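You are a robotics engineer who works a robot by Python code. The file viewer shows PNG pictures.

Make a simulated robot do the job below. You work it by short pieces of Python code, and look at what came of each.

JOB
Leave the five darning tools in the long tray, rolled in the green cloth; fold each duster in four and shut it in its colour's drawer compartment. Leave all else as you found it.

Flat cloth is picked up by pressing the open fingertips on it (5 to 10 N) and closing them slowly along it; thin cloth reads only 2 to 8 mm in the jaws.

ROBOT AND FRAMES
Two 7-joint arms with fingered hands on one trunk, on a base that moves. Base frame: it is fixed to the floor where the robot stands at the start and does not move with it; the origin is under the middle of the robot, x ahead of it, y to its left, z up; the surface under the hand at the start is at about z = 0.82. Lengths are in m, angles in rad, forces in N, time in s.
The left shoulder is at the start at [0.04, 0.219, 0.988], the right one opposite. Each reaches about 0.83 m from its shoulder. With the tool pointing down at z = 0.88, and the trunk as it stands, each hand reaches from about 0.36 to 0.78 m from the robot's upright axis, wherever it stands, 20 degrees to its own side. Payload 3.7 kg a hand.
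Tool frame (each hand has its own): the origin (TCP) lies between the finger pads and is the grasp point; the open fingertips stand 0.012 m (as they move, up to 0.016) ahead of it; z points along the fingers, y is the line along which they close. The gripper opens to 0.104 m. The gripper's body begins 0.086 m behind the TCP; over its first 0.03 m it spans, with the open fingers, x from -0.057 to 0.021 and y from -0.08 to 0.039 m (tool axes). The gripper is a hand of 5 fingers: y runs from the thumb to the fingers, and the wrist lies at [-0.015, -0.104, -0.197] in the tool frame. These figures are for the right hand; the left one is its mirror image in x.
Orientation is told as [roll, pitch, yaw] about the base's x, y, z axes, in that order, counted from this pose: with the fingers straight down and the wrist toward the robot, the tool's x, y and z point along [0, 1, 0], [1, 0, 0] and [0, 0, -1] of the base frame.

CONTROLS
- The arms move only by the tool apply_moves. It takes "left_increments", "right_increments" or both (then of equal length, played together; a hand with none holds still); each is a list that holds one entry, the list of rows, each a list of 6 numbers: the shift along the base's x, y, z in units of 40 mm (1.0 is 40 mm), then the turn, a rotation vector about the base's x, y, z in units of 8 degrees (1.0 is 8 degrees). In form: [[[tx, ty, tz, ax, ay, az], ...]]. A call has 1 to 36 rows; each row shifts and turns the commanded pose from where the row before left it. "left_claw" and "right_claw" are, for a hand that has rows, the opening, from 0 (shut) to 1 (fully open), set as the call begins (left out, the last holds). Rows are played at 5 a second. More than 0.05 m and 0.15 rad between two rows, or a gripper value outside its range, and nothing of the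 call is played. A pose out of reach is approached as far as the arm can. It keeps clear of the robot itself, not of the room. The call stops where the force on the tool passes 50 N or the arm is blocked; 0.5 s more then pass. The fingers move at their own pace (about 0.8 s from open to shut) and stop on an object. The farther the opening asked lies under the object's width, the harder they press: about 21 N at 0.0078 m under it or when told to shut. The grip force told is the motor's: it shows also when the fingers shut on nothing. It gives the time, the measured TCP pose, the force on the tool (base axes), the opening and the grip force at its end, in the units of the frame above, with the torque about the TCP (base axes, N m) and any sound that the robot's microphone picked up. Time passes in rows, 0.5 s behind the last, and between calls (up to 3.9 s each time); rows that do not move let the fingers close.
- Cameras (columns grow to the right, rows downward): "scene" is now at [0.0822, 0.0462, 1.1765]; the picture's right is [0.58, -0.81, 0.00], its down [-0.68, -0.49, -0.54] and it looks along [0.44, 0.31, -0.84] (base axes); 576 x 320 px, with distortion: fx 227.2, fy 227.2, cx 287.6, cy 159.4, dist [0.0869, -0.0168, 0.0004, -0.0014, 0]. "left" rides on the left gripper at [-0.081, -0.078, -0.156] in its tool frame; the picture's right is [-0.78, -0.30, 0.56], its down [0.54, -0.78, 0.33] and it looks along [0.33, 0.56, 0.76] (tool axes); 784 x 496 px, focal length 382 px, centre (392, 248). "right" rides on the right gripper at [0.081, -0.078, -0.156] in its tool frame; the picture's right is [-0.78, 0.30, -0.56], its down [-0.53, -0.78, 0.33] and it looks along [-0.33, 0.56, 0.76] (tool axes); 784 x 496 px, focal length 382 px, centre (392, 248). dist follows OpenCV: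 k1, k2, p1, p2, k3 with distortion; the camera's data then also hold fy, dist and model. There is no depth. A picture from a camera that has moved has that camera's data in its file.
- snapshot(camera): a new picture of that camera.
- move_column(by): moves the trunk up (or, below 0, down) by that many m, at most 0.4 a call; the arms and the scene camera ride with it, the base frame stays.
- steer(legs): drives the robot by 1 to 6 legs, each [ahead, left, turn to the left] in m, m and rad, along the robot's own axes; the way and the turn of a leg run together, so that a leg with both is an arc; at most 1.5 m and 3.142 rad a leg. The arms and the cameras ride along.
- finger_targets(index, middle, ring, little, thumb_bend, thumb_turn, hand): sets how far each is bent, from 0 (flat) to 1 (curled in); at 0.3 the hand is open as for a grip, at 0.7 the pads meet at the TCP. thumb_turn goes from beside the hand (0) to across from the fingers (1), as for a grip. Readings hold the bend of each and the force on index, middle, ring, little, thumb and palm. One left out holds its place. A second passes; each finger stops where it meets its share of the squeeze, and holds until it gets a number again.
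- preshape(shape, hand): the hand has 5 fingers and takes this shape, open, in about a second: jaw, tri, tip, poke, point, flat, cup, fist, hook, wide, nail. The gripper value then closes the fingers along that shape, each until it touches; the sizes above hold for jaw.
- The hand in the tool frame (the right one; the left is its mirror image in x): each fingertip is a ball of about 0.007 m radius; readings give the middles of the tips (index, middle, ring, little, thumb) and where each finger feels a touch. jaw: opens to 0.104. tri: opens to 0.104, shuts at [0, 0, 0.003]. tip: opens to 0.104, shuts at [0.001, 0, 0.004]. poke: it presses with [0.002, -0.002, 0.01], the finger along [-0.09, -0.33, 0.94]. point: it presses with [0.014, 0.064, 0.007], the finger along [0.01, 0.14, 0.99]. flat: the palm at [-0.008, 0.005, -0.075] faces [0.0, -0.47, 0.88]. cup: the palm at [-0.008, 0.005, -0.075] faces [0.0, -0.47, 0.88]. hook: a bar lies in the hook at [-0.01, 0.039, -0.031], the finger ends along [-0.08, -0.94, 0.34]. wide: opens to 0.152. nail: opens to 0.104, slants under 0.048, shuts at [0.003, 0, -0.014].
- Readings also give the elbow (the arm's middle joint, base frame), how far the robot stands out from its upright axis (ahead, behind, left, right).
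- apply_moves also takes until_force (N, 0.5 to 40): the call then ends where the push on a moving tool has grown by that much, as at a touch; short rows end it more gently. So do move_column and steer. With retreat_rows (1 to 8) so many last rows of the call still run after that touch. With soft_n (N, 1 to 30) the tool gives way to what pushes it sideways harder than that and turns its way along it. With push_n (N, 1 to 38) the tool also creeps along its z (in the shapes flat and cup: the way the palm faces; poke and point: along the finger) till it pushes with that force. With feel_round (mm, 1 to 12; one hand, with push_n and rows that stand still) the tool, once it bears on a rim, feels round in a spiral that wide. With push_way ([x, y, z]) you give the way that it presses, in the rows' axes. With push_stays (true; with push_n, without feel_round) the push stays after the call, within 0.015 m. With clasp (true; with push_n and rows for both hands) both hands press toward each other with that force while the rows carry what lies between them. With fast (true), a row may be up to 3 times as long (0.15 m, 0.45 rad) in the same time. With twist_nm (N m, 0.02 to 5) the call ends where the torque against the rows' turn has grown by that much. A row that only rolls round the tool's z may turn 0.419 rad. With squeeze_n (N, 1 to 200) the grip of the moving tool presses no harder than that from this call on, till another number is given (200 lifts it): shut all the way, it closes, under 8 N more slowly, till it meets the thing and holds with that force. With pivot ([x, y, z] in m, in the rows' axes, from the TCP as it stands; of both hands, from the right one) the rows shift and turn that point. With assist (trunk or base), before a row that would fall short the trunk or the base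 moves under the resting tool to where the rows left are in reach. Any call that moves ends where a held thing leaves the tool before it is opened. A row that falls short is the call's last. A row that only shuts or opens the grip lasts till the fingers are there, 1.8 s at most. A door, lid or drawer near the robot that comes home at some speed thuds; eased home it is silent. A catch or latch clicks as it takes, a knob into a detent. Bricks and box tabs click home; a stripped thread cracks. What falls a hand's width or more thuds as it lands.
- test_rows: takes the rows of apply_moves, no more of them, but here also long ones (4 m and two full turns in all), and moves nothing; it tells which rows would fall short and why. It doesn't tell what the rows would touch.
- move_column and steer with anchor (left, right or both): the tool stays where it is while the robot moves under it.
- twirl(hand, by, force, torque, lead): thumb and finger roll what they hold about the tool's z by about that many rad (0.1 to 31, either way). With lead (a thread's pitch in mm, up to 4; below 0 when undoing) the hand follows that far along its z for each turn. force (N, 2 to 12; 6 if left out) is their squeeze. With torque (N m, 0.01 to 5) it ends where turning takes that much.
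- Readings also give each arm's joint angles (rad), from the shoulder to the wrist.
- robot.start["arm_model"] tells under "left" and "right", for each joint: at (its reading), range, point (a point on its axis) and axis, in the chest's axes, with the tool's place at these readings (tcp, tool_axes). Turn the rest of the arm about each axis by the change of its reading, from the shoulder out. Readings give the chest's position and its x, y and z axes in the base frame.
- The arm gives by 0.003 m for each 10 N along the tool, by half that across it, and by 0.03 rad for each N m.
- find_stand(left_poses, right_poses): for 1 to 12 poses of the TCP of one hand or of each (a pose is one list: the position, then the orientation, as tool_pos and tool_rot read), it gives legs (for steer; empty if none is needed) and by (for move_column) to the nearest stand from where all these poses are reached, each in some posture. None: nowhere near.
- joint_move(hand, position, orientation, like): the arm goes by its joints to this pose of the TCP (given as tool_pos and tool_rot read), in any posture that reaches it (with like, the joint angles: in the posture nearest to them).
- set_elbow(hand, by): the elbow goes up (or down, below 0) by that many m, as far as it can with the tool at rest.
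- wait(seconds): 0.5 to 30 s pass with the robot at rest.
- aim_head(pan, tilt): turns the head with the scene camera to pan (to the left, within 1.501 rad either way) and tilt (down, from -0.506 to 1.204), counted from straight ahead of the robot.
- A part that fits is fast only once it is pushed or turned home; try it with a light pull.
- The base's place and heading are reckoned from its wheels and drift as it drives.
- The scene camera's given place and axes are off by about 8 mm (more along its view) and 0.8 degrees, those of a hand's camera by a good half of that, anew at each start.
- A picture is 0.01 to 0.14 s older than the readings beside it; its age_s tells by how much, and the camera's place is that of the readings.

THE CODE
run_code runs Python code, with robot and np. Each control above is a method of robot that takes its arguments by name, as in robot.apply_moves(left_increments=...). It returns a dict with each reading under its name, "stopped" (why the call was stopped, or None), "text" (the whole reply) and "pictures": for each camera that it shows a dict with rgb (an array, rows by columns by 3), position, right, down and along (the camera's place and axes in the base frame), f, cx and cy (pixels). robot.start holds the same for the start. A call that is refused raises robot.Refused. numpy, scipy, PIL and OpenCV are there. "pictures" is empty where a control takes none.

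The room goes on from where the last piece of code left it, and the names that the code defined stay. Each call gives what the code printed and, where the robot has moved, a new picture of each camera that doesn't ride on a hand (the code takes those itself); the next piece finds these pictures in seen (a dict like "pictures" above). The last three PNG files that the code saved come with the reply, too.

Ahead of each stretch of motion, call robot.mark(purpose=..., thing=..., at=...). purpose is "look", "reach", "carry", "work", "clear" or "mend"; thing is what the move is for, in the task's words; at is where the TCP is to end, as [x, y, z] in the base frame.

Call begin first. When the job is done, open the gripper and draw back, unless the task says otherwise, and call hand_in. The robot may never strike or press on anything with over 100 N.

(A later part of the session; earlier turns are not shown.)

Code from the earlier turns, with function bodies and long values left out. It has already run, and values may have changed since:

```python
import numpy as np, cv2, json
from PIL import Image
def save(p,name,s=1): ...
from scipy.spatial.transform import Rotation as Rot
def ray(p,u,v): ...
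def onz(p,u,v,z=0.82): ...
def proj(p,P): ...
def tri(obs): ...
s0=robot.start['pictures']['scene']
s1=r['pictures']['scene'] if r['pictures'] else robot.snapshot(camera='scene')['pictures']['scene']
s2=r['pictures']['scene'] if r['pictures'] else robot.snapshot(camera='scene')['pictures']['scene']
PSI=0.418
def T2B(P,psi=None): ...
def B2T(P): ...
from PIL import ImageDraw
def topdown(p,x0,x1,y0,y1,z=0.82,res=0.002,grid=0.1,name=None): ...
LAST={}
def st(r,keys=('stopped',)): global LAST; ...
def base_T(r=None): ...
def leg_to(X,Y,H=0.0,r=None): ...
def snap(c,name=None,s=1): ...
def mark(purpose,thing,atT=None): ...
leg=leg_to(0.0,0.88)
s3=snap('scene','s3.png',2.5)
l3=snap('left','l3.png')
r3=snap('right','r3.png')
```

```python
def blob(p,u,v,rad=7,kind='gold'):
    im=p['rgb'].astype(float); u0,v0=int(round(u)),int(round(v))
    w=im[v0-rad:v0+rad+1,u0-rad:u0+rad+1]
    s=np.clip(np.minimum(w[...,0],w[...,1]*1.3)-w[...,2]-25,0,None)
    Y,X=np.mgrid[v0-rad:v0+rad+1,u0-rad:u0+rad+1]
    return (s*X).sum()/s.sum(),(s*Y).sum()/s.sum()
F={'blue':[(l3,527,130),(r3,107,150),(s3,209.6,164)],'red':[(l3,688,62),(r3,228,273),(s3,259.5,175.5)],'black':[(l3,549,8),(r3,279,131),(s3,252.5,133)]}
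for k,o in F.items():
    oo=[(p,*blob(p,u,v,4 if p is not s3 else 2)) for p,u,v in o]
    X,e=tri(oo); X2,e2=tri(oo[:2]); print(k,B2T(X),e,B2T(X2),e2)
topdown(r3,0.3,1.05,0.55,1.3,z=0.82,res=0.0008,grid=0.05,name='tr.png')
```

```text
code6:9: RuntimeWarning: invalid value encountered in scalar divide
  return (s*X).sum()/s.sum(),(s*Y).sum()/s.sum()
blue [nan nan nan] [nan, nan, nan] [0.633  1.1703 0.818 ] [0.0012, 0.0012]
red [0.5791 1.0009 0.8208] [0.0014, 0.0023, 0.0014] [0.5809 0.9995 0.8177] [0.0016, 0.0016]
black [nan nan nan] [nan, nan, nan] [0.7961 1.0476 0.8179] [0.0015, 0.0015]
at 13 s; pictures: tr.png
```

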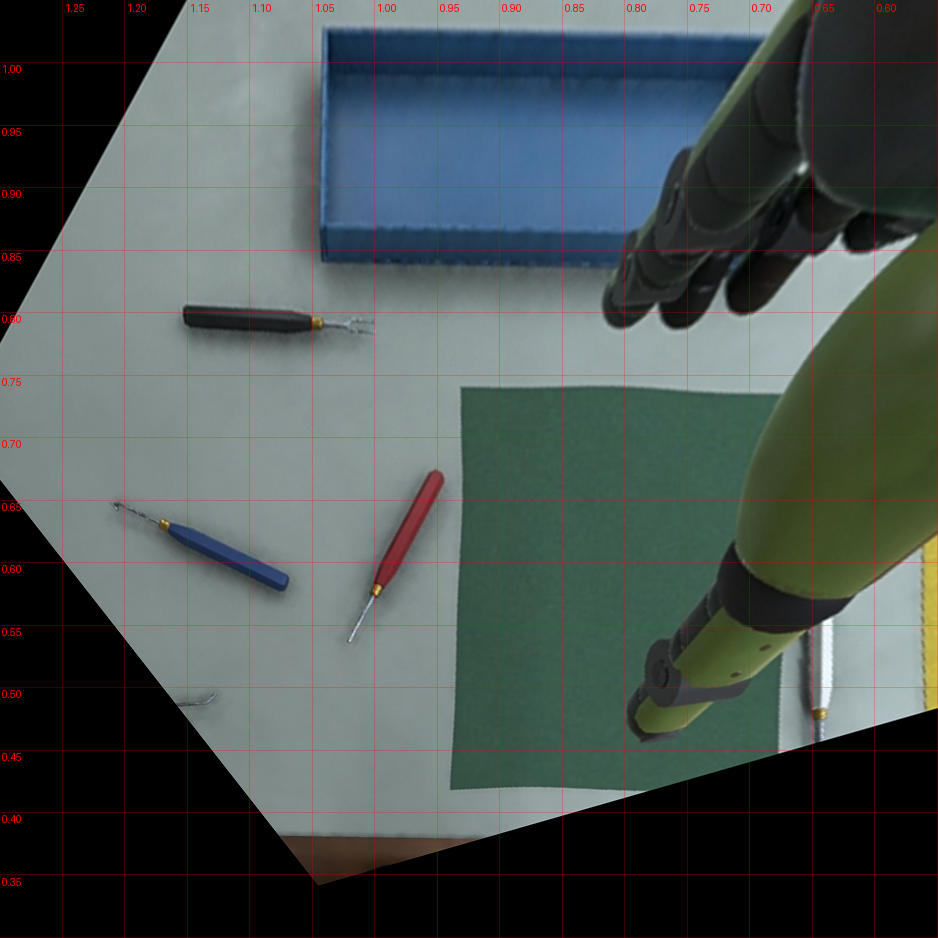

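```python
from scipy.spatial.transform import Slerp
from scipy.ndimage import uniform_filter1d, gaussian_filter1d
R0=np.array([[0,1,0],[1,0,0],[0,0,-1.]])
def E(roll=0,pitch=0,yaw=0): return Rot.from_euler('xyz',[roll,pitch,yaw],degrees=True)
def RZ(): return Rot.from_euler('z',PSI)
def cur(h,r=None):
    r=r or LAST
    return B2T(r[h+'_tool_pos']), RZ().inv()*Rot.from_euler('xyz',r[h+'_tool_rot'])
def tool2T(pose,v): return pose[0]+pose[1].apply(np.array(v,float)@R0.T)
def tips(h,r=None):
    r=r or LAST; return tool2T(cur(h,r),r[h+'_fingertips'])
def poseB(p): return [float(v) for v in np.r_[T2B(p[0]),(RZ()*p[1]).as_euler('xyz')]]
def path(start,wps,v=0.042,w=0.13,n=None,smooth=0.02,ease=True):
    """start,(pos,Rot) waypoints -> list of poses (one a row)"""
    P=[np.array(start[0],float)];Q=[start[1]]
    for p,q in wps:
        P.append(np.array(p,float) if p is not None else P[-1]);Q.append(q if q is not None else Q[-1])
    c=[max(np.linalg.norm(P[i+1]-P[i])/v,(Q[i+1]*Q[i].inv()).magnitude()/w,1e-4) for i in range(len(P)-1)]
    S=np.r_[0,np.cumsum(c)]; N=600; s=np.linspace(0,S[-1],N); s[-1]=S[-1]
    X=np.stack([np.interp(s,S,np.array(P)[:,k]) for k in range(3)],1)
    q=Slerp(S,Rot.concatenate(Q))(s).as_quat()
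    for i in range(1,N):
        if q[i]@q[i-1]<0:q[i]*=-1
    Z=np.c_[X,q]
    if smooth and len(wps)>1:
        sg=min(smooth/v/S[-1]*N/2,N/8); m=int(4*sg)+1
        Zp=np.r_[2*Z[0]-Z[m:0:-1],Z,2*Z[-1]-Z[-2:-m-2:-1]]
        Z=gaussian_filter1d(Zp,sg,axis=0)[m:-m]
    if n is None: n=int(np.ceil(S[-1]+(2 if ease else 0)-1e-6)); n=max(n,1)
    if ease and n>=3:
        ra=max(1.0,min(2.0,n/2)); t=np.linspace(0,n,n*20+1); vel=np.minimum(1,np.minimum(t,n-t)/ra); u=np.r_[0,np.cumsum((vel[1:]+vel[:-1])/2)]; u=u[::20]/u[-1]
    else: u=np.linspace(0,1,n+1)
    Zs=np.stack([np.interp(u*(N-1),np.arange(N),Z[:,k]) for k in range(7)],1)
    out=[(z[:3],Rot.from_quat(z[3:])) for z in Zs[1:]]; out[-1]=(P[-1],Q[-1])
    return out
def rows(start,poses):
    out=[];a=start
    for b in poses:
        out.append([float(x) for x in np.r_[T2B(b[0]-a[0])/0.04,T2B((b[1]*a[1].inv()).as_rotvec())/np.radians(8)]]);a=b
    return out
def mk(L=None,R=None,v=0.042,w=0.13,n=None,smooth=0.02,ease=True,hold=0,pre=0,start=None):
    W={h:x for h,x in(('left',L),('right',R)) if x is not None}
    S0={h:(start[h] if start and h in start else cur(h)) for h in W}
    if n is None: n=max(len(path(S0[h],W[h],v,w,None,smooth,ease)) for h in W)
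    return {h+'_increments':[[[0.]*6]*pre+rows(S0[h],path(S0[h],W[h],v,w,n,smooth,ease))+[[0.]*6]*hold] for h in W}
def test(L=None,R=None,**k):
    a=mk(L,R,**k); r=robot.test_rows(**a); print(len(list(a.values())[0][0]),'rows:',r['text']); return r
def go(L=None,R=None,lc=None,rc=None,v=0.042,w=0.13,n=None,smooth=0.02,ease=True,hold=0,pre=0,start=None,quiet=False,**kw):
    a=mk(L,R,v,w,n,smooth,ease,hold,pre,start)
    if lc is not None:a['left_claw']=float(lc)
    if rc is not None:a['right_claw']=float(rc)
    r=robot.apply_moves(**a,**kw)
    global LAST
    LAST=r
    if not quiet or r['stopped']: st(r)
    return r
def g1(h,wps,c=None,**k):
    return go(L=wps,lc=c,**k) if h=='left' else go(R=wps,rc=c,**k)
def still(h,n=3,c=None,quiet=False,**kw):
    global LAST
    hs=[h] if h!='both' else['left','right']; a={}
    for x in hs:
        a[x+'_increments']=[[[0.]*6]*n]
        if c is not None:a[x+'_claw']=float(c)
    r=robot.apply_moves(**a,**kw); LAST=r
    if not quiet or r['stopped']: st(r)
    return r
def toolpose(p,butt,fer,z=0.822):
    a=B2T(onz(p,*butt,z)); b=B2T(onz(p,*fer,z)); d=(b-a)/np.linalg.norm(b-a)
    ang=np.degrees(np.arctan2(d[1],d[0])); yaw=(ang-90+90)%180-90
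    return b-d*0.047,yaw,np.linalg.norm(b-a),d
for k,a in dict(yellow=(l3,(509,266),(587,212)),blue=(l3,(620,104),(527,130)),blue_r=(r3,(168,234),(107,150)),red=(r3,(301,235),(228,273)),black=(r3,(212,79),(279,131)),white=(s3,(370.8,173),(380,201.5))).items():
    print(k,toolpose(*a))
test(L=[((0.48,1.225,0.89),E(0,0,6))],R=[((0.62,0.98,0.89),E(0,0,62))])
test(L=[((0.79,1.095,0.835),E(0,0,-3))],R=[((0.53,0.65,0.835),E(0,0,90))])
test(L=[((0.50,0.81,0.85),E(0,0,0))])
```

```text
yellow (array([0.4795, 1.2233, 0.822 ]), np.float64(4.986519790037079), np.float64(0.10437795111968286), array([ 0.0869, -0.9962,  0.    ]))
blue (array([0.6087, 1.1304, 0.822 ]), np.float64(-27.06451815826496), np.float64(0.10713663648898722), array([0.455 , 0.8905, 0.    ]))
blue_r (array([0.6083, 1.126 , 0.822 ]), np.float64(-25.722303298796135), np.float64(0.10748185325725738), array([0.434 , 0.9009, 0.    ]))
red (array([0.6188, 0.9764, 0.822 ]), np.float64(62.016794862585925), np.float64(0.10528870880714226), array([-0.8831,  0.4692,  0.    ]))
black (array([0.793 , 1.0939, 0.822 ]), np.float64(-1.9578782977819174), np.float64(0.10305501651227596), array([-0.0342, -0.9994,  0.    ]))
white (array([0.5288, 0.6512, 0.822 ]), np.float64(89.47226938930086), np.float64(0.1058417924372856), array([-1.    ,  0.0092,  0.    ]))
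11 rows: right hand would fall short: row 9, 10, 11 (row 9: joint 7 at its end (1 is at the shoulder); short by 0.023 m and 0.087 rad; another posture of the arm reaches the last pose; with assist the robot looks for a place from which the rows are in reach)
left fingertips at the last pose, as now bent (base frame): [[-0.006, 1.337, 0.889], [-0.013, 1.353, 0.888], [-0.021, 1.368, 0.892], [-0.031, 1.379, 0.911], [-0.11, 1.284, 0.889]]
right fingertips at the last pose, as now bent (base frame): [[0.167, 1.204, 0.887], [0.184, 1.204, 0.886], [0.201, 1.203, 0.89], [0.215, 1.2, 0.909], [0.164, 1.087, 0.888]]
16 rows: left hand would fall short: row 14, 15, 16 (row 14: the arm is stretched; short by 0.017 m and 0.0 rad; no clear posture reaches the last pose from here; it does with the base 0.1 m ahead and 0.0 to the left; with assist the robot looks for a place from which the rows are in reach)
right hand would fall short: row 9, 10, 11, 12, 13, 14, 15, 16 (row 9: joint 7 at its end (1 is at the shoulder); short by 0.013 m and 0.052 rad; another posture of the arm reaches the last pose; with assist the robot looks for a place from which the rows are in reach)
left fingertips at the last pose, as now bent (base frame): [[0.333, 1.336, 0.833], [0.328, 1.352, 0.832], [0.323, 1.369, 0.836], [0.315, 1.381, 0.855], [0.222, 1.3, 0.834]]
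right fingertips at the last pose, as now bent (base frame): [[0.191, 0.859, 0.832], [0.207, 0.867, 0.831], [0.222, 0.874, 0.835], [0.237, 0.878, 0.854], [0.244, 0.754, 0.833]]
16 rows: every row is in reach
left fingertips at the last pose, as now bent (base frame): [[0.184, 0.961, 0.848], [0.178, 0.977, 0.847], [0.172, 0.993, 0.851], [0.163, 1.006, 0.87], [0.074, 0.919, 0.849]]
at 13 s; pictures: scene
```

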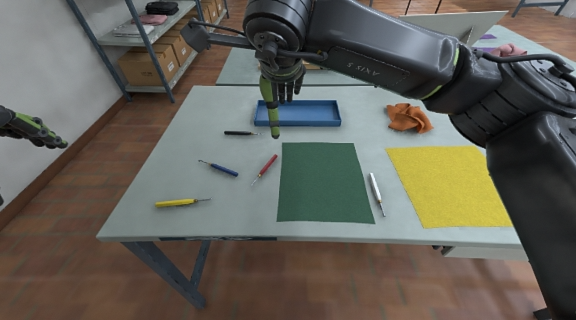

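```python
from scipy.optimize import least_squares
AM=robot.start['arm_model']
def rod(a,t):
    K=np.array([[0,-a[2],a[1]],[a[2],0,-a[0]],[-a[1],a[0],0]]); return np.eye(3)+np.sin(t)*K+(1-np.cos(t))*K@K
ARM={h:dict(at=np.array(AM[h]['at']),rg=np.array(AM[h]['range']),pt=np.array(AM[h]['point']),ax=np.array(AM[h]['axis'])/np.linalg.norm(AM[h]['axis'],axis=1)[:,None],tcp=np.array(AM[h]['tcp']),R=np.array(AM[h]['tool_axes']).T) for h in('left','right')}
def fk(h,q):
    A=ARM[h];R=np.eye(3);t=np.zeros(3);pts=[];axs=[]
    for i in range(7):
        pts.append(R@A['pt'][i]+t);axs.append(R@A['ax'][i])
        Ri=rod(A['ax'][i],q[i]-A['at'][i]); t=R@(A['pt'][i]-Ri@A['pt'][i])+t; R=R@Ri
    return R@A['tcp']+t,R@A['R'],np.array(pts),np.array(axs)
def chestT(r=None):
    r=r or LAST; b=base_T(r); return np.r_[B2T(r['chest position']),b[2]]
def ik(h,pose,q0,ch=None,it=60,center=0.0,margin=0.03):
    ch=chestT() if ch is None else ch; Rc=rod([0,0,1],ch[3])
    p=Rc.T@(np.array(pose[0])-ch[:3]); Rt=Rc.T@pose[1].as_matrix()@R0
    q=np.array(q0,float); rg=ARM[h]['rg']; lo,hi=rg[:,0]+margin,rg[:,1]-margin
    for k in range(it):
        x,R,pts,axs=fk(h,q); e=np.r_[p-x,0.3*Rot.from_matrix(Rt@R.T).as_rotvec()]
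        J=np.r_[np.cross(axs,x-pts).T,0.3*axs.T]
        Ji=J.T@np.linalg.inv(J@J.T+1e-4*np.eye(6)); dq=Ji@e
        u=(q-(lo+hi)/2)/((hi-lo)/2)
        if k<it-12: dq+=(np.eye(7)-np.linalg.pinv(J)@J)@(-0.25*u**7-center*u)
        q=np.clip(q+dq*min(1,0.4/(np.abs(dq).max()+1e-9)),lo,hi)
    x,R,pts,axs=fk(h,q); err=np.linalg.norm(np.r_[p-x,0.3*Rot.from_matrix(Rt@R.T).as_rotvec()])
    return q,err,pts@Rc.T+ch[:3]
LAST=robot.wait(seconds=0.5) if False else LAST
print(chestT())
qL=np.array(LAST['left_joint angles']);qR=np.array(LAST['right_joint angles'])
for h,q in(('left',qL),('right',qR)):
    x,R,pts,_=fk(h,q); print(h,rod([0,0,1],chestT()[3])@x+chestT()[:3],cur(h)[0])
qA=np.array([0.5,0.8,0.3,1.6,1.2,-1.5,0.6]); qB=qA+np.array([0,0,0,0,-np.pi,3.0,-np.pi])
ch=np.array([0.08,0.9,1.166,0])
for h,name,pose in [('right','red',((0.62,0.98,0.835),E(0,0,62))),('right','white',((0.53,0.65,0.835),E(0,0,90))),('right','white-',((0.53,0.65,0.835),E(0,0,-90))),('right','place',((0.50,0.81,0.835),E(0,0,0))),('right','p-45',((0.50,0.81,0.85),E(0,-45,0))),('right','p+50',((0.55,0.81,0.85),E(0,50,0))),('left','red',((0.62,0.98,0.835),E(0,0,62))),('left','yellow',((0.48,1.22,0.835),E(0,0,5))),('left','black',((0.793,1.094,0.835),E(0,0,0))),('left','place',((0.50,0.81,0.835),E(0,0,0))),('left','p-45',((0.50,0.81,0.85),E(0,-45,0))),('left','p+50',((0.55,0.81,0.85),E(0,50,0)))]:
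    for q0 in(qA,qB):
        q,e,pts=ik(h,pose,q0,ch); print(h,name,np.round(q,2),'err %.4f'%e,'elbow',np.round(pts[3],2))
```

```text
[0.0026 0.9094 1.1659 0.007 ]
left [0.3552 1.3028 1.1039] [0.3554 1.3036 1.1006]
right [0.4917 0.9306 1.1089] [0.492  0.9325 1.1074]
right red [ 0.97  0.09 -1.02  1.21  0.97 -1.11 -0.22] err 0.0000 elbow [0.39 0.67 1.  ]
right red [ 1.44  0.17 -1.82  1.21 -1.59  0.63 -2.97] err 0.0588 elbow [0.43 0.65 1.12]
right white [ 0.72  0.88 -0.73  1.54  1.65 -1.4  -1.18] err 0.0000 elbow [0.27 0.44 1.02]
right white [ 0.77  0.75 -0.67  1.4  -1.56  1.49 -2.97] err 0.4168 elbow [0.3  0.47 1.01]
right white- [ 0.4  -0.32  0.05  1.74 -1.07 -1.93  1.14] err 0.0000 elbow [0.26 0.78 0.9 ]
right white- [ 1.62  0.56 -2.09  1.74 -1.85  1.69 -0.35] err 0.0000 elbow [0.4  0.52 1.17]
right place [ 0.58  0.5  -0.96  2.14  0.22 -1.68  1.05] err 0.0000 elbow [0.29 0.54 0.93]
right place [ 1.41  0.61 -1.89  2.14 -2.58  1.38 -1.38] err 0.0000 elbow [0.39 0.51 1.12]
right p-45 [-0.31  0.14 -0.54  2.16 -1.01 -0.67  0.93] err 0.0000 elbow [0.04 0.65 0.86]
right p-45 [-0.49 -0.34 -0.2   2.26 -2.83  0.4  -2.97] err 0.2692 elbow [-0.    0.79  0.9 ]
right p+50 [ 1.39  0.32 -1.64  1.11  1.64 -1.55  0.8 ] err 0.0000 elbow [0.42 0.6  1.11]
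right p+50 [ 1.42  0.31 -1.69  1.12 -1.46  1.52 -2.35] err 0.0000 elbow [0.42 0.6  1.12]
left red [ 0.69 -0.17 -0.55  1.3  -0.46 -1.96  1.43] err 0.0000 elbow [0.33 1.05 0.94]
left red [ 1.55  0.11 -2.    1.3  -1.96  1.59 -0.78] err 0.0000 elbow [0.44 1.13 1.15]
left yellow [-0.07  0.91 -0.1   2.22  0.54 -1.31  0.66] err 0.0000 elbow [0.12 1.37 0.97]
left yellow [ 0.2   1.28 -0.57  2.22 -2.57  1.09 -2.11] err 0.0000 elbow [0.16 1.42 1.07]
left black [ 1.08  0.21 -0.7   0.72  0.52 -1.    0.31] err 0.0000 elbow [0.4  1.17 1.03]
left black [ 1.4   0.33 -1.74  0.72 -1.87  0.72 -2.54] err 0.0000 elbow [0.42 1.2  1.11]
left place [ 0.82  0.02 -1.28  1.74  0.18 -1.77  1.31] err 0.0000 elbow [0.36 1.11 0.95]
left place [ 1.54 -0.03 -1.99  1.74 -2.32  1.38 -1.15] err 0.0000 elbow [0.44 1.09 1.15]
left p-45 [ 0.14 -0.04 -1.13  1.76 -1.2  -1.22  1.22] err 0.0000 elbow [0.17 1.09 0.85]
left p-45 [-0.98 -0.37 -0.59  2.17 -2.83  0.39 -2.97] err 0.4227 elbow [-0.11  0.99  0.99]
left p+50 [ 1.34 -0.28 -1.49  0.48  1.5  -1.6   0.76] err 0.0000 elbow [0.41 1.01 1.1 ]
left p+50 [ 1.37 -0.28 -1.6   0.48 -1.53  1.57 -2.39] err 0.0000 elbow [0.41 1.01 1.11]
at 13 s; pictures: none, as the robot has not moved
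```

```python
mark('reach','red darning tool',(0.619,0.976,0.95))
st(robot.steer(legs=[leg_to(0.09,0.86)])); print(base_T())
pose=((0.605,0.965,0.96),E(0,0,62))
q,e,pts=ik('right',pose,[0.97,0.09,-1.02,1.21,0.97,-1.11,-0.22]); print(q,e)
pb=poseB(pose)
st(robot.joint_move(hand='right',position=pb[:3],orientation=pb[3:],like=[float(x) for x in q]))
st(robot.preshape(shape='nail',hand='right'))
print(LAST['right_fingertips'],LAST['right_joint angles'])
r4=snap('right','r4.png')
```

```text
t=14.7 stop=None
 l T[0.4495 1.2498 1.1005] rot[-0.001  0.     0.417] F[0.6 0.2 0. ] w=0.1036 g=0.1 ff=[0.1, 0.0, 0.0, 0.0, 0.1, 0.0]
 r T[0.5836 0.8764 1.106 ] rot[0.    0.004 0.417] F[0.  0.5 1. ] w=0.1035 g=0.1 ff=[0.0, 0.1, 0.1, 0.0, 0.1, 0.1]
[0.0945 0.8588 0.    ]
[ 1.2827  0.1319 -1.1827  1.3962  1.167  -1.2069  0.0779] 1.4416635638390482e-16
t=20.1 stop=None
 l T[0.4491 1.2501 1.1003] rot[-0.001  0.     0.417] F[ 0.1  0.3 -0.3] w=0.1036 g=0.1 ff=[0.1, 0.0, 0.0, 0.1, 0.0, 0.0]
 r T[0.6048 0.9645 0.9594] rot[ 0.002 -0.001  1.5  ] F[-0.5  0.6  0. ] w=0.1035 g=0.0 ff=[0.0, 0.0, 0.1, 0.0, 0.0, 0.0]
t=21.0 stop=None
 l T[0.4491 1.2501 1.1003] rot[-0.001  0.     0.417] F[-0.8  0.9  0.9] w=0.1036 g=0.0 ff=[0.0, 0.0, 0.1, 0.0, 0.0, 0.0]
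 r T[0.6049 0.9644 0.9594] rot[ 0.002 -0.001  1.5  ] F[-0.3  0.5  0.4] w=0.0976 g=0.1 ff=[0.0, 0.0, 0.0, 0.1, 0.0, 0.0]
[[0.0003, 0.058, 0.002], [-0.0088, -0.003, -0.0432], [-0.0256, -0.0084, -0.0497], [-0.036, -0.0087, -0.0558], [-0.0005, -0.0597, 0.0016]] [1.267, 0.133, -1.161, 1.41, 1.15, -1.22, 0.075]
at 21 s; pictures: scene, r4.png
```

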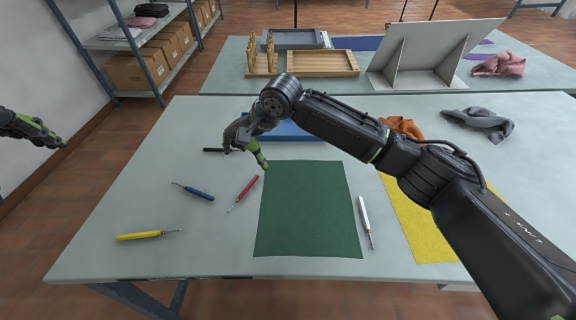

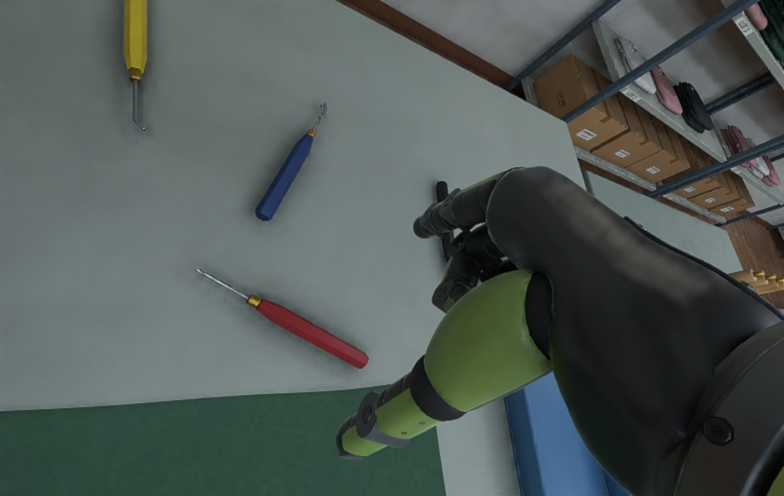

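```python
red=toolpose(r4,(364,361),(254,301)); print(red)
fy=B2T(onz(r4,135.5,73,0.822)); print('yellow ferrule',fy,'blue',toolpose(r4,(263,215),(312,132)))
robot.preshape(shape='nail',hand='left')
mark('reach','red and yellow darning tools',(red[0][0],red[0][1],0.865))
go(L=[((0.479,1.222,0.90),E(0,0,5))],R=[((red[0][0],red[0][1],0.865),E(0,0,red[1]))],lc=0.33,rc=0.33)
print(LAST['right_fingertips'],LAST['left_fingertips'])
r5=snap('right','r5.png'); l5=snap('left','l5.png')
```

```text
(array([0.6172, 0.9838, 0.822 ]), np.float64(61.779180738365056), np.float64(0.10430475319741284), array([-0.8811,  0.4729,  0.    ]))
yellow ferrule [0.4834 1.1839 0.822 ] blue (array([0.6089, 1.1343, 0.822 ]), np.float64(-25.70900120585827), np.float64(0.10857777262080967), array([0.4338, 0.901 , 0.    ]))
t=26.9 stop=None
 l T[0.4771 1.219  0.9021] rot[-0.004 -0.001  0.502] F[-0.9  0.3  0.5] w=0.0333 g=0.1 ff=[0.0, 0.0, 0.1, 0.0, 0.1, 0.0]
 r T[0.6179 0.9846 0.8659] rot[ 0.002 -0.001  1.5  ] F[0.  0.3 0.3] w=0.0347 g=0.0 ff=[0.0, 0.0, 0.1, 0.0, 0.0, 0.0]
 left joints allow a turn about the tool's z of: [3.84, -0.873]
 right joints allow a turn about the tool's z of: [1.571, -0.873]
[[0.0021, 0.0249, -0.0136], [-0.0094, -0.0038, -0.0472], [-0.0242, -0.0068, -0.055], [-0.0364, -0.0086, -0.0618], [0.0013, -0.0251, -0.0155]] [[-0.0022, 0.0242, -0.0145], [0.0085, -0.0036, -0.0466], [0.0255, -0.0067, -0.055], [0.0374, -0.0076, -0.0622], [-0.0012, -0.0249, -0.0149]]
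at 27 s; pictures: scene, r5.png, l5.png
```

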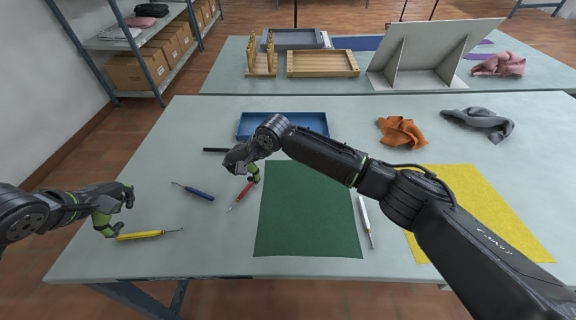

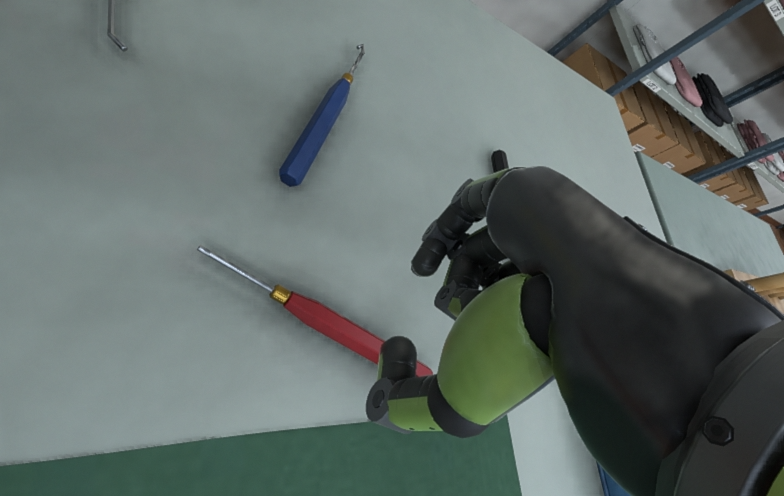

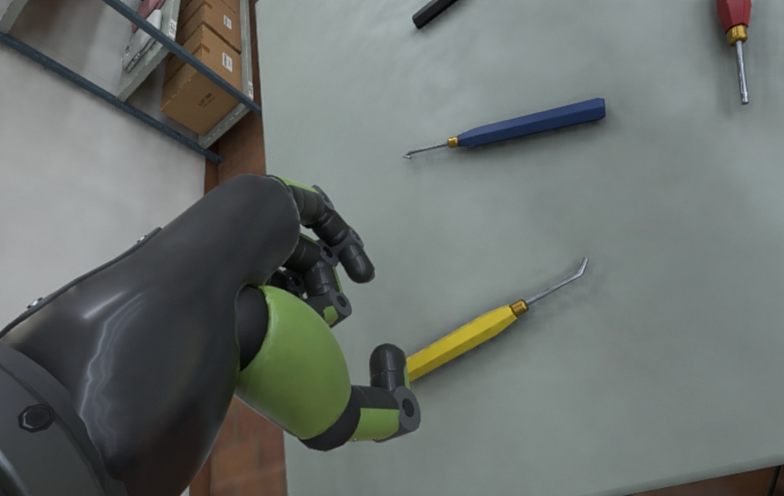

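```python
def B(p,u,v,rad=9): return (p,*blob(p,u,v,rad))
for k,o in dict(red_r=[B(r4,254,301,6),B(r5,281,294)],red_all=[B(r4,254,301,6),B(r5,281,294),B(l5,737,35)],blue_r=[B(r4,312,132,5),B(r5,348,77,6)],blue_all=[B(r4,312,132,5),B(r5,348,77,6),B(l5,453,142,6)],ytip=[(r5,125,48),(l5,585,259),(r4,144,128)],redtip=[(r4,198,270),(r5,200,249),(l5,745,102)]).items():
    X,e=tri(o); print(k,B2T(X),e)
for z in(0.82,0.826):
    print(z,toolpose(r5,(425,372),(281,294),z),toolpose(l5,(410,368),(519,308),z))
for h,p in(('right',r5),('left',l5)):
    print(h,proj(p,T2B(tips(h)))[[0,4]])
```

```text
red_r [0.5705 1.0012 0.8417] [0.0002, 0.0002]
red_all [0.5739 1.0041 0.8295] [0.0002, 0.0008, 0.0007]
blue_r [0.6209 1.1613 0.8402] [0.0002, 0.0002]
blue_all [0.6251 1.1696 0.8311] [0.0006, 0.0016, 0.0012]
ytip [0.4931 1.1313 0.829 ] [0.0012, 0.0014, 0.0004]
redtip [0.5348 1.0255 0.8276] [0.0007, 0.0008, 0.0015]
0.82 (array([0.6201, 0.9857, 0.82  ]), np.float64(63.023994098575315), np.float64(0.1056184138858624), array([-0.8912,  0.4536,  0.    ])) (array([0.48  , 1.2244, 0.82  ]), np.float64(5.090072127579731), np.float64(0.08568242277348784), array([ 0.0887, -0.9961,  0.    ]))
0.826 (array([0.6181, 0.9841, 0.826 ]), np.float64(63.023994098575315), np.float64(0.10249360874131035), array([-0.8912,  0.4536,  0.    ])) (array([0.4781, 1.2233, 0.826 ]), np.float64(5.090072127579816), np.float64(0.08352054499114567), array([ 0.0887, -0.9961,  0.    ]))
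right [[417.0539 268.3096]
 [391.2264 361.8304]]
left [[368.8873 268.7104]
 [397.2375 363.2801]]
at 27 s; pictures: none, as the robot has not moved
```

```python
def over(h,xy,yaw,z):
    q=E(0,0,yaw); off=q.apply(np.array([0.002 if h=='right' else -0.002,0,0])@R0.T)
    return (np.array([xy[0]-off[0],xy[1]-off[1],z]),q)
pr_=lambda z:over('right',(0.617,0.9835),62.5,z); pl_=lambda z:over('left',(0.4775,1.223),5,z)
mark('reach','red and yellow darning tools',pr_(0.815)[0])
go(L=[pl_(0.86),pl_(0.824)],R=[pr_(0.85),pr_(0.824)],lc=0.28,rc=0.28,v=0.02)
still('both',5,push_n=3)
print(tips('left')[[0,4]],tips('right')[[0,4]])
r6=snap('right','r6.png'); l6=snap('left','l6.png')
```

```text
t=28.4 stop=None
 l T[0.4786 1.2282 0.8236] rot[0.002 0.004 0.507] F[-0.   0.7 -0.7] w=0.0301 g=0.0 ff=[0.0, 0.0, 0.0, 0.0, 0.0, 0.1]
 r T[0.6188 0.9824 0.8226] rot[-0.004  0.008  1.51 ] F[ 0.4  0.  -0.6] w=0.0285 g=0.1 ff=[0.0, 0.0, 0.1, 0.0, 0.1, 0.1]
 left joints allow a turn about the tool's z of: [3.665, -1.047]
 right joints allow a turn about the tool's z of: [1.571, -0.698]
t=29.8 stop=None
 l T[0.4792 1.228  0.8171] rot[0.    0.002 0.507] F[0.8 0.2 1.2] w=0.0301 g=0.1 ff=[0.0, 0.0, 0.0, 0.1, 0.0, 0.0]
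 r T[0.6187 0.9828 0.8179] rot[-0.004  0.007  1.51 ] F[0.1 0.1 0.1] w=0.0285 g=0.0 ff=[0.0, 0.1, 0.0, 0.0, 0.0, 0.0]
 left_mean force: [-0.03, -0.09, 0.15]
 right_mean force: [0.12, -0.03, 0.08]
 left joints allow a turn about the tool's z of: [3.665, -1.92]
 right joints allow a turn about the tool's z of: [1.571, -0.698]
[[0.5012 1.2277 0.8315]
 [0.4574 1.2234 0.8321]] [[0.6272 1.0036 0.8303]
 [0.6063 0.9638 0.8325]]
at 30 s; pictures: scene, r6.png, l6.png
```

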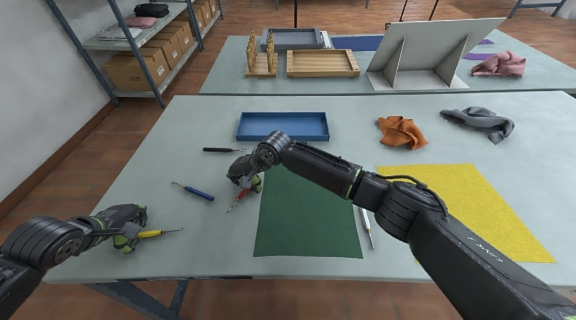

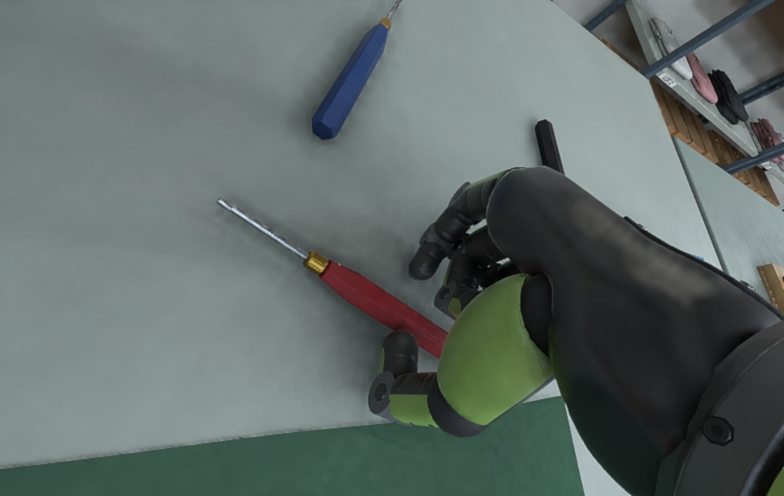

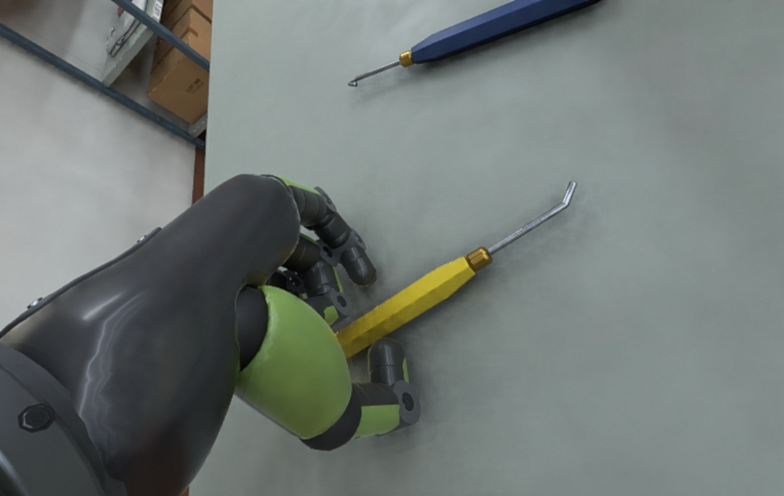

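```python
still('both',6,push_n=3)
mark('carry','red and yellow darning tools',(0.617,0.9835,0.86))
still('both',6,c=0,push_n=3,squeeze_n=6)
print(tips('left')[[0,4]],tips('right')[[0,4]])
up=lambda h,d:(cur(h)[0]+[0,0,d],cur(h)[1])
go(L=[up('left',0.04)],R=[up('right',0.04)],v=0.01)
print(tips('left')[[0,4]],tips('right')[[0,4]])
r7=snap('right','r7.png'); l7=snap('left','l7.png')
```

```text
t=31.5 stop=None
 l T[0.4794 1.2284 0.8126] rot[ 0.003 -0.002  0.51 ] F[ 0.5 -0.2  3.4] w=0.0302 g=0.0 ff=[3.2, 0.0, 0.0, 0.1, 0.6, 0.1]
 r T[0.619  0.9822 0.8128] rot[-0.004  0.003  1.509] F[-0.7  0.5  3. ] w=0.0290 g=0.1 ff=[2.3, 0.0, 0.0, 0.0, 0.1, 0.1]
 left_mean force: [0.24, 0.19, 1.38]
 left_touch: [[-0.0055, 0.0169, -0.0074], None, None, None, [-0.0023, -0.023, -0.0073]]
 right_mean force: [0.04, 0.16, 1.52]
 right_touch: [[0.0061, 0.0185, -0.0065], None, None, None, None]
 left joints allow a turn about the tool's z of: [3.665, -1.92]
 right joints allow a turn about the tool's z of: [1.571, -0.698]
t=33.2 stop=None
 l T[0.4799 1.2281 0.8124] rot[0.001 0.    0.51 ] F[0.2 1.2 3.2] w=0.0100 g=6.1 ff=[7.0, 0.1, 0.0, 0.0, 4.5, 0.1]
 r T[0.6188 0.982  0.8123] rot[-0.004  0.007  1.507] F[-0.8  0.8  1.3] w=0.0100 g=6.1 ff=[7.2, 0.0, 0.0, 0.0, 5.4, 0.0]
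 left_mean force: [0.6, 0.53, 3.19]
 left_touch: [[-0.0045, 0.0092, -0.0124], None, None, None, [-0.003, -0.0083, -0.0132]]
 right_mean force: [0.1, 0.95, 2.82]
 right_touch: [[0.0046, 0.0081, -0.0131], None, None, None, [0.0029, -0.0082, -0.0142]]
 left joints allow a turn about the tool's z of: [3.665, -1.92]
 right joints allow a turn about the tool's z of: [1.571, -0.698]
[[0.491  1.2243 0.826 ]
 [0.4661 1.2238 0.8278]] [[0.6201 0.9933 0.8264]
 [0.6094 0.9714 0.8279]]
t=34.9 stop=None
 l T[0.4792 1.2293 0.8519] rot[0.004 0.    0.511] F[-0.1  0.   0.2] w=0.0083 g=6.3 ff=[5.4, 0.0, 0.1, 0.0, 5.1, 0.0]
 r T[0.6188 0.9829 0.8514] rot[-0.004  0.007  1.509] F[ 0.   0.3 -0.3] w=0.0085 g=5.6 ff=[5.7, 0.1, 0.0, 0.0, 5.4, 0.0]
 left_touch: [[-0.0032, 0.0069, -0.0131], None, None, None, [-0.0033, -0.0078, -0.0137]]
 right_touch: [[0.0043, 0.0057, -0.0139], None, None, None, [0.0032, -0.0081, -0.0141]]
 left joints allow a turn about the tool's z of: [3.665, -1.047]
 right joints allow a turn about the tool's z of: [1.571, -0.873]
[[0.491  1.227  0.8647]
 [0.4664 1.2253 0.8667]] [[0.6201 0.9943 0.8655]
 [0.6094 0.9724 0.867 ]]
at 35 s; pictures: scene, r7.png, l7.png
```

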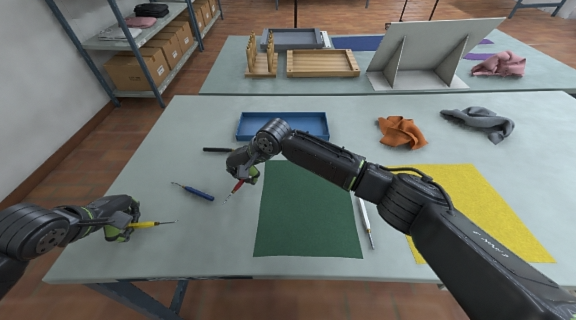

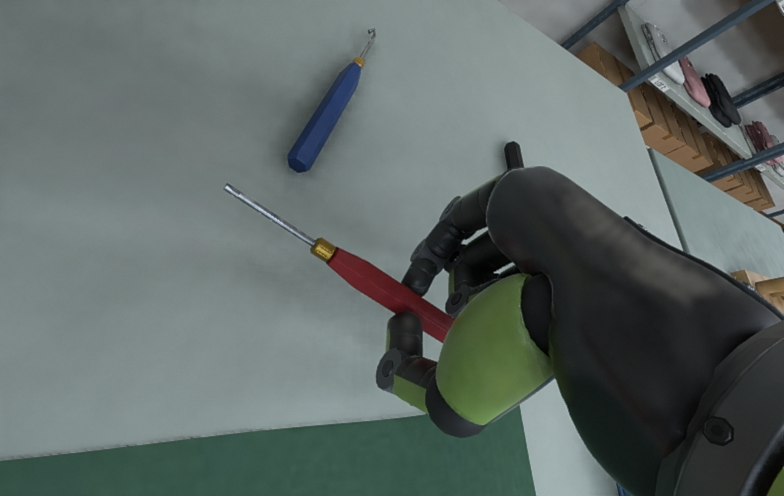

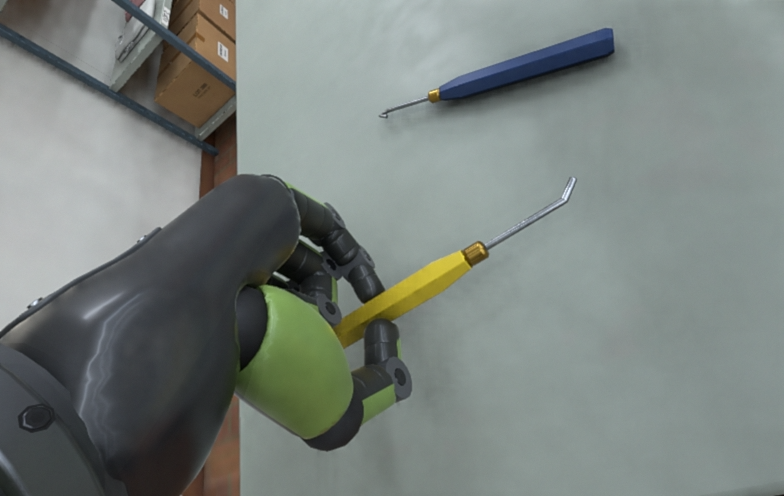

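```python
def crop(p,u,v,r=40,s=6):
    im=Image.fromarray(p['rgb']).crop((int(u-r),int(v-r),int(u+r),int(v+r))).resize((2*r*s,2*r*s),Image.BICUBIC); return im
def mask_green(I):
    a=np.asarray(I).astype(int); h=cv2.cvtColor(np.asarray(I),cv2.COLOR_RGB2HSV)
    return (h[...,0]>60)&(h[...,0]<90)&(h[...,1]>70)
sc=seen['scene']
topdown(sc,0.35,1.05,0.55,1.25,z=0.821,res=0.0008,grid=0.05,name='a.png')
topdown(r4,0.35,1.05,0.55,1.25,z=0.821,res=0.0008,grid=0.05,name='b.png')
```

```text
at 35 s; pictures: a.png, b.png
```

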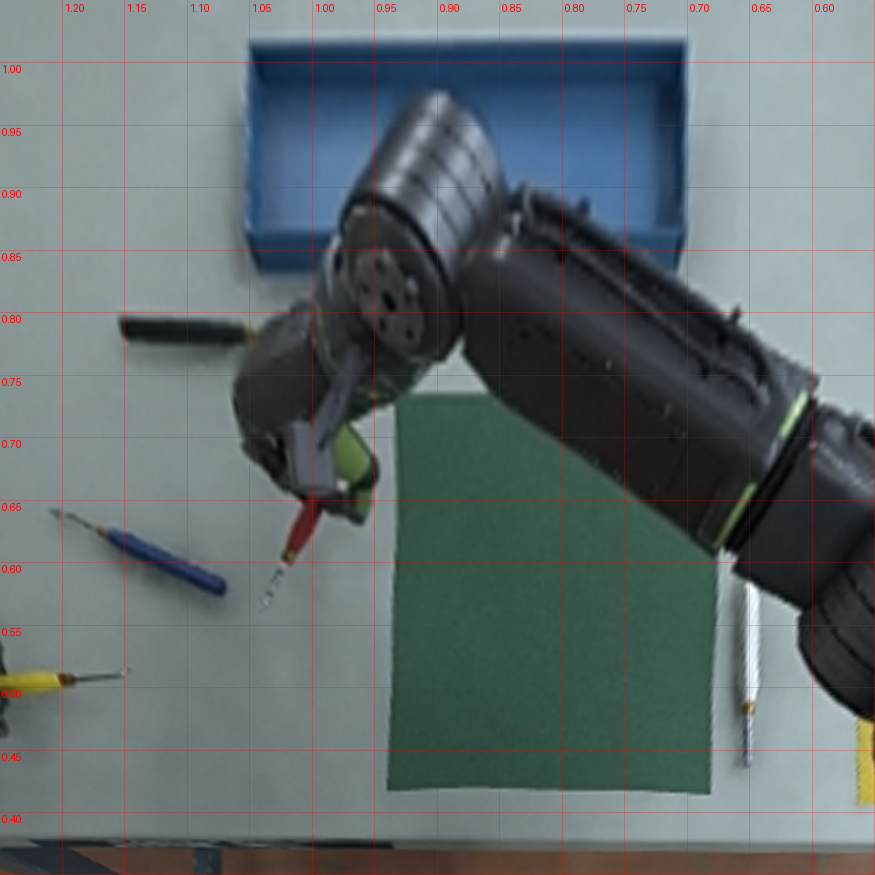

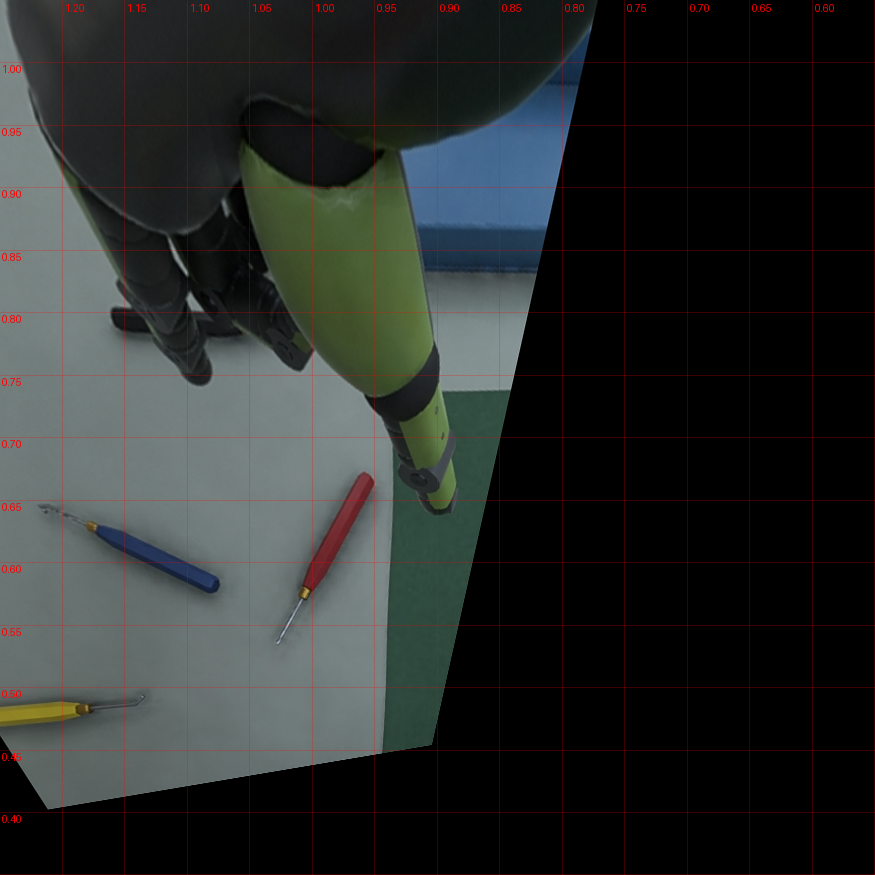

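```python
CMD={'left':None,'right':None}
def start_of(h): return CMD[h] if CMD[h] is not None else cur(h)
def endpose(s,wps):
    p,q=s
    for a,b in wps:
        if a is not None:p=np.array(a,float)
        if b is not None:q=b
    return (p,q)
def go(L=None,R=None,lc=None,rc=None,v=0.042,w=0.13,n=None,smooth=0.02,ease=True,hold=0,pre=0,quiet=False,**kw):
    global LAST
    W={h:x for h,x in(('left',L),('right',R)) if x is not None}
    S={h:start_of(h) for h in W}
    a=mk(L,R,v,w,n,smooth,ease,hold,pre,S)
    if lc is not None:a['left_claw']=float(lc)
    if rc is not None:a['right_claw']=float(rc)
    r=robot.apply_moves(**a,**kw); LAST=r
    for h in W:
        e=endpose(S[h],W[h]); c=cur(h)
        ok=(not r['stopped']) and not any(k in kw for k in('push_n','soft_n','assist')) and np.linalg.norm(e[0]-c[0])<0.007 and (e[1]*c[1].inv()).magnitude()<0.04
        CMD[h]=e if ok else None
    if not quiet or r['stopped']: st(r)
    return r
def still(h,n=3,c=None,quiet=False,**kw):
    global LAST
    hs=[h] if h!='both' else['left','right']; a={}
    for x in hs:
        a[x+'_increments']=[[[0.]*6]*n]
        if c is not None:a[x+'_claw']=float(c)
        if 'push_n' in kw or 'soft_n' in kw: CMD[x]=None
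    r=robot.apply_moves(**a,**kw); LAST=r
    if not quiet or r['stopped']: st(r)
    return r
def st(r):
    global LAST
    LAST=r
    s='t=%.1f stop=%s'%(r['time_s'],r.get('stopped'))
    for h in('left','right'):
        p,q=cur(h,r); F=r.get(h+'_mean force',r[h+'_ft_force'])
        s+='\n %s T%s e%s F%s w=%.4f g=%.1f ff=%s'%(h[0],np.round(p,4),np.round(q.as_euler('xyz',degrees=True),1),np.round(B2T(F),1),r[h+'_gripper_width'],r[h+'_grip_force'],r[h+'_finger forces'][:6])
    extra=[l for l in r['text'].split('\n') if l.split(':')[0] not in r and l.strip()]
    if extra: s+='\n '+' | '.join(extra)
    for k in r:
        if k not in robot.start and k!='taken' and 'mean force' not in k and 'joints allow' not in k and 'touch' not in k: s+='\n %s: %s'%(k,r[k])
    print(s); return r
def test(L=None,R=None,**k):
    S={h:start_of(h) for h in('left','right')}
    a=mk(L,R,start=S,**k); r=robot.test_rows(**a); print(len(list(a.values())[0][0]),'rows:','\n'.join(l for l in r['text'].split('\n') if 'fingertips' not in l)); return r
YC=0.812
mark('carry','red darning tool',(0.518,YC-0.012,0.817))
go(R=[((0.53,0.82,0.87),E(0,0,3)),over('right',(0.518,YC-0.010),-1,0.85),over('right',(0.518,YC-0.010),-1,0.8165)],L=[((0.48,1.13,0.88),E(0,0,0))],v=0.032)
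mark('clear','red darning tool',(0.518,YC-0.012,0.87))
go(R=[((0.518,YC-0.012,0.865),None)],rc=0.28,pre=2,v=0.025)
r8=snap('right','r8.png'); l8=snap('left','l8.png')
```

```text
t=37.8 stop=None
 l T[0.4801 1.1301 0.879 ] e[-0.1  0.5 -0.1] F[ 0.  -0.4 -0.4] w=0.0083 g=5.9 ff=[5.3, 0.0, 0.0, 0.0, 5.2, 0.0]
 r T[0.5184 0.7989 0.8169] e[-0.3 -0.3 -1.3] F[ 0.1  0.2 -0.1] w=0.0087 g=6.1 ff=[5.7, 0.1, 0.1, 0.1, 5.4, 0.0]
t=40.0 stop=None
 l T[0.48   1.1302 0.8789] e[-0.1  0.5 -0.1] F[0.7 0.3 0.5] w=0.0086 g=5.7 ff=[5.1, 0.0, 0.0, 0.1, 5.1, 0.1]
 r T[0.5157 0.7982 0.8658] e[-0.3 -0.3 -1.1] F[-0.   1.  -0.5] w=0.0294 g=0.0 ff=[0.1, 0.1, 0.0, 0.0, 0.1, 0.1]
at 40 s; pictures: scene, r8.png, l8.png
```

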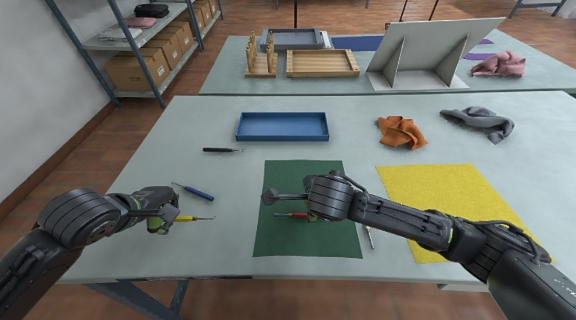

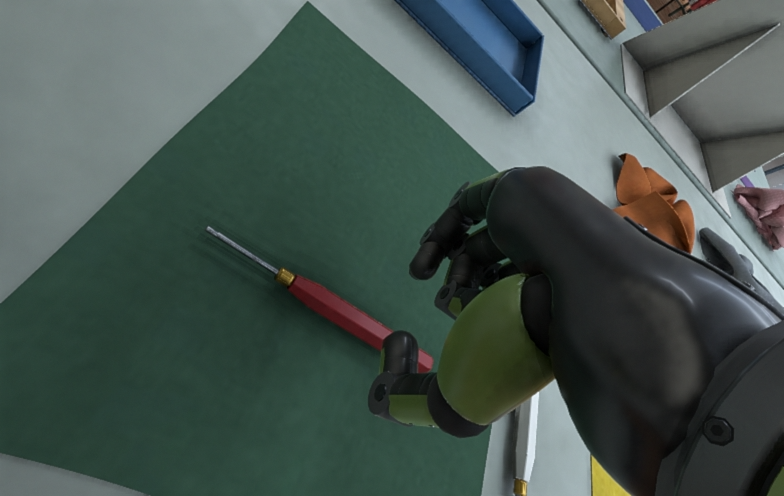

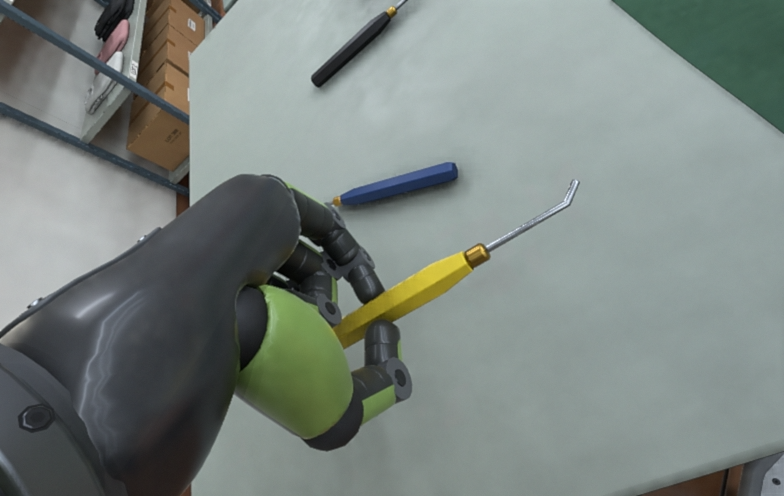

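```python
rp=toolpose(r8,(431,364),(285,277),0.829); print('red',rp)
print('white',toolpose(r8,(529,398),(521,487),0.827))
# yellow in the hand
def intool(h,p,u,v,zt,r=None):
    pose=cur(h,r); o,d=ray(p,u,v); o=B2T(o); d=B2T(d); M=pose[1].as_matrix()@R0
    o=M.T@(o-pose[0]); d=M.T@d; return o+d*(zt-o[2])/d[2]
print('yellow in hand',intool('left',l8,477,255,-0.0145),intool('left',l8,342,335,-0.0145))
xr=rp[0][0]
mark('carry','yellow darning tool',(xr-0.018,YC+0.014,0.831))
go(L=[((xr-0.018,YC+0.05,0.875),E(0,0,-1)),over('left',(xr-0.018,YC+0.012),-1,0.86),over('left',(xr-0.018,YC+0.012),-1,0.84)],R=[((0.525,0.68,0.875),E(0,0,60)),((0.530,0.654,0.862),E(0,0,89))],rc=0.30)
r9=snap('right','r9.png'); l9=snap('left','l9.png')
```

```text
red (array([0.5239, 0.8017, 0.829 ]), np.float64(-1.4947062982706285), np.float64(0.10540389843684898), array([0.0261, 0.9997, 0.    ]))
white (array([0.5262, 0.6492, 0.827 ]), np.float64(89.15487142849537), np.float64(0.0581721710888928), array([-0.9999,  0.0147,  0.    ]))
yellow in hand [-0.0538 -0.0024 -0.0145] [ 0.0224 -0.0005 -0.0145]
t=44.1 stop=None
 l T[0.5055 0.826  0.8394] e[-0.2  0.1 -0.8] F[ 0.   0.5 -0.1] w=0.0078 g=5.7 ff=[4.5, 0.0, 0.0, 0.0, 4.3, 0.0]
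 r T[0.5296 0.6539 0.8615] e[ 0.1 -0.6 88.6] F[-0.4  0.1  0.4] w=0.0312 g=0.0 ff=[0.1, 0.0, 0.1, 0.1, 0.1, 0.0]
at 44 s; pictures: scene, r9.png, l9.png
```

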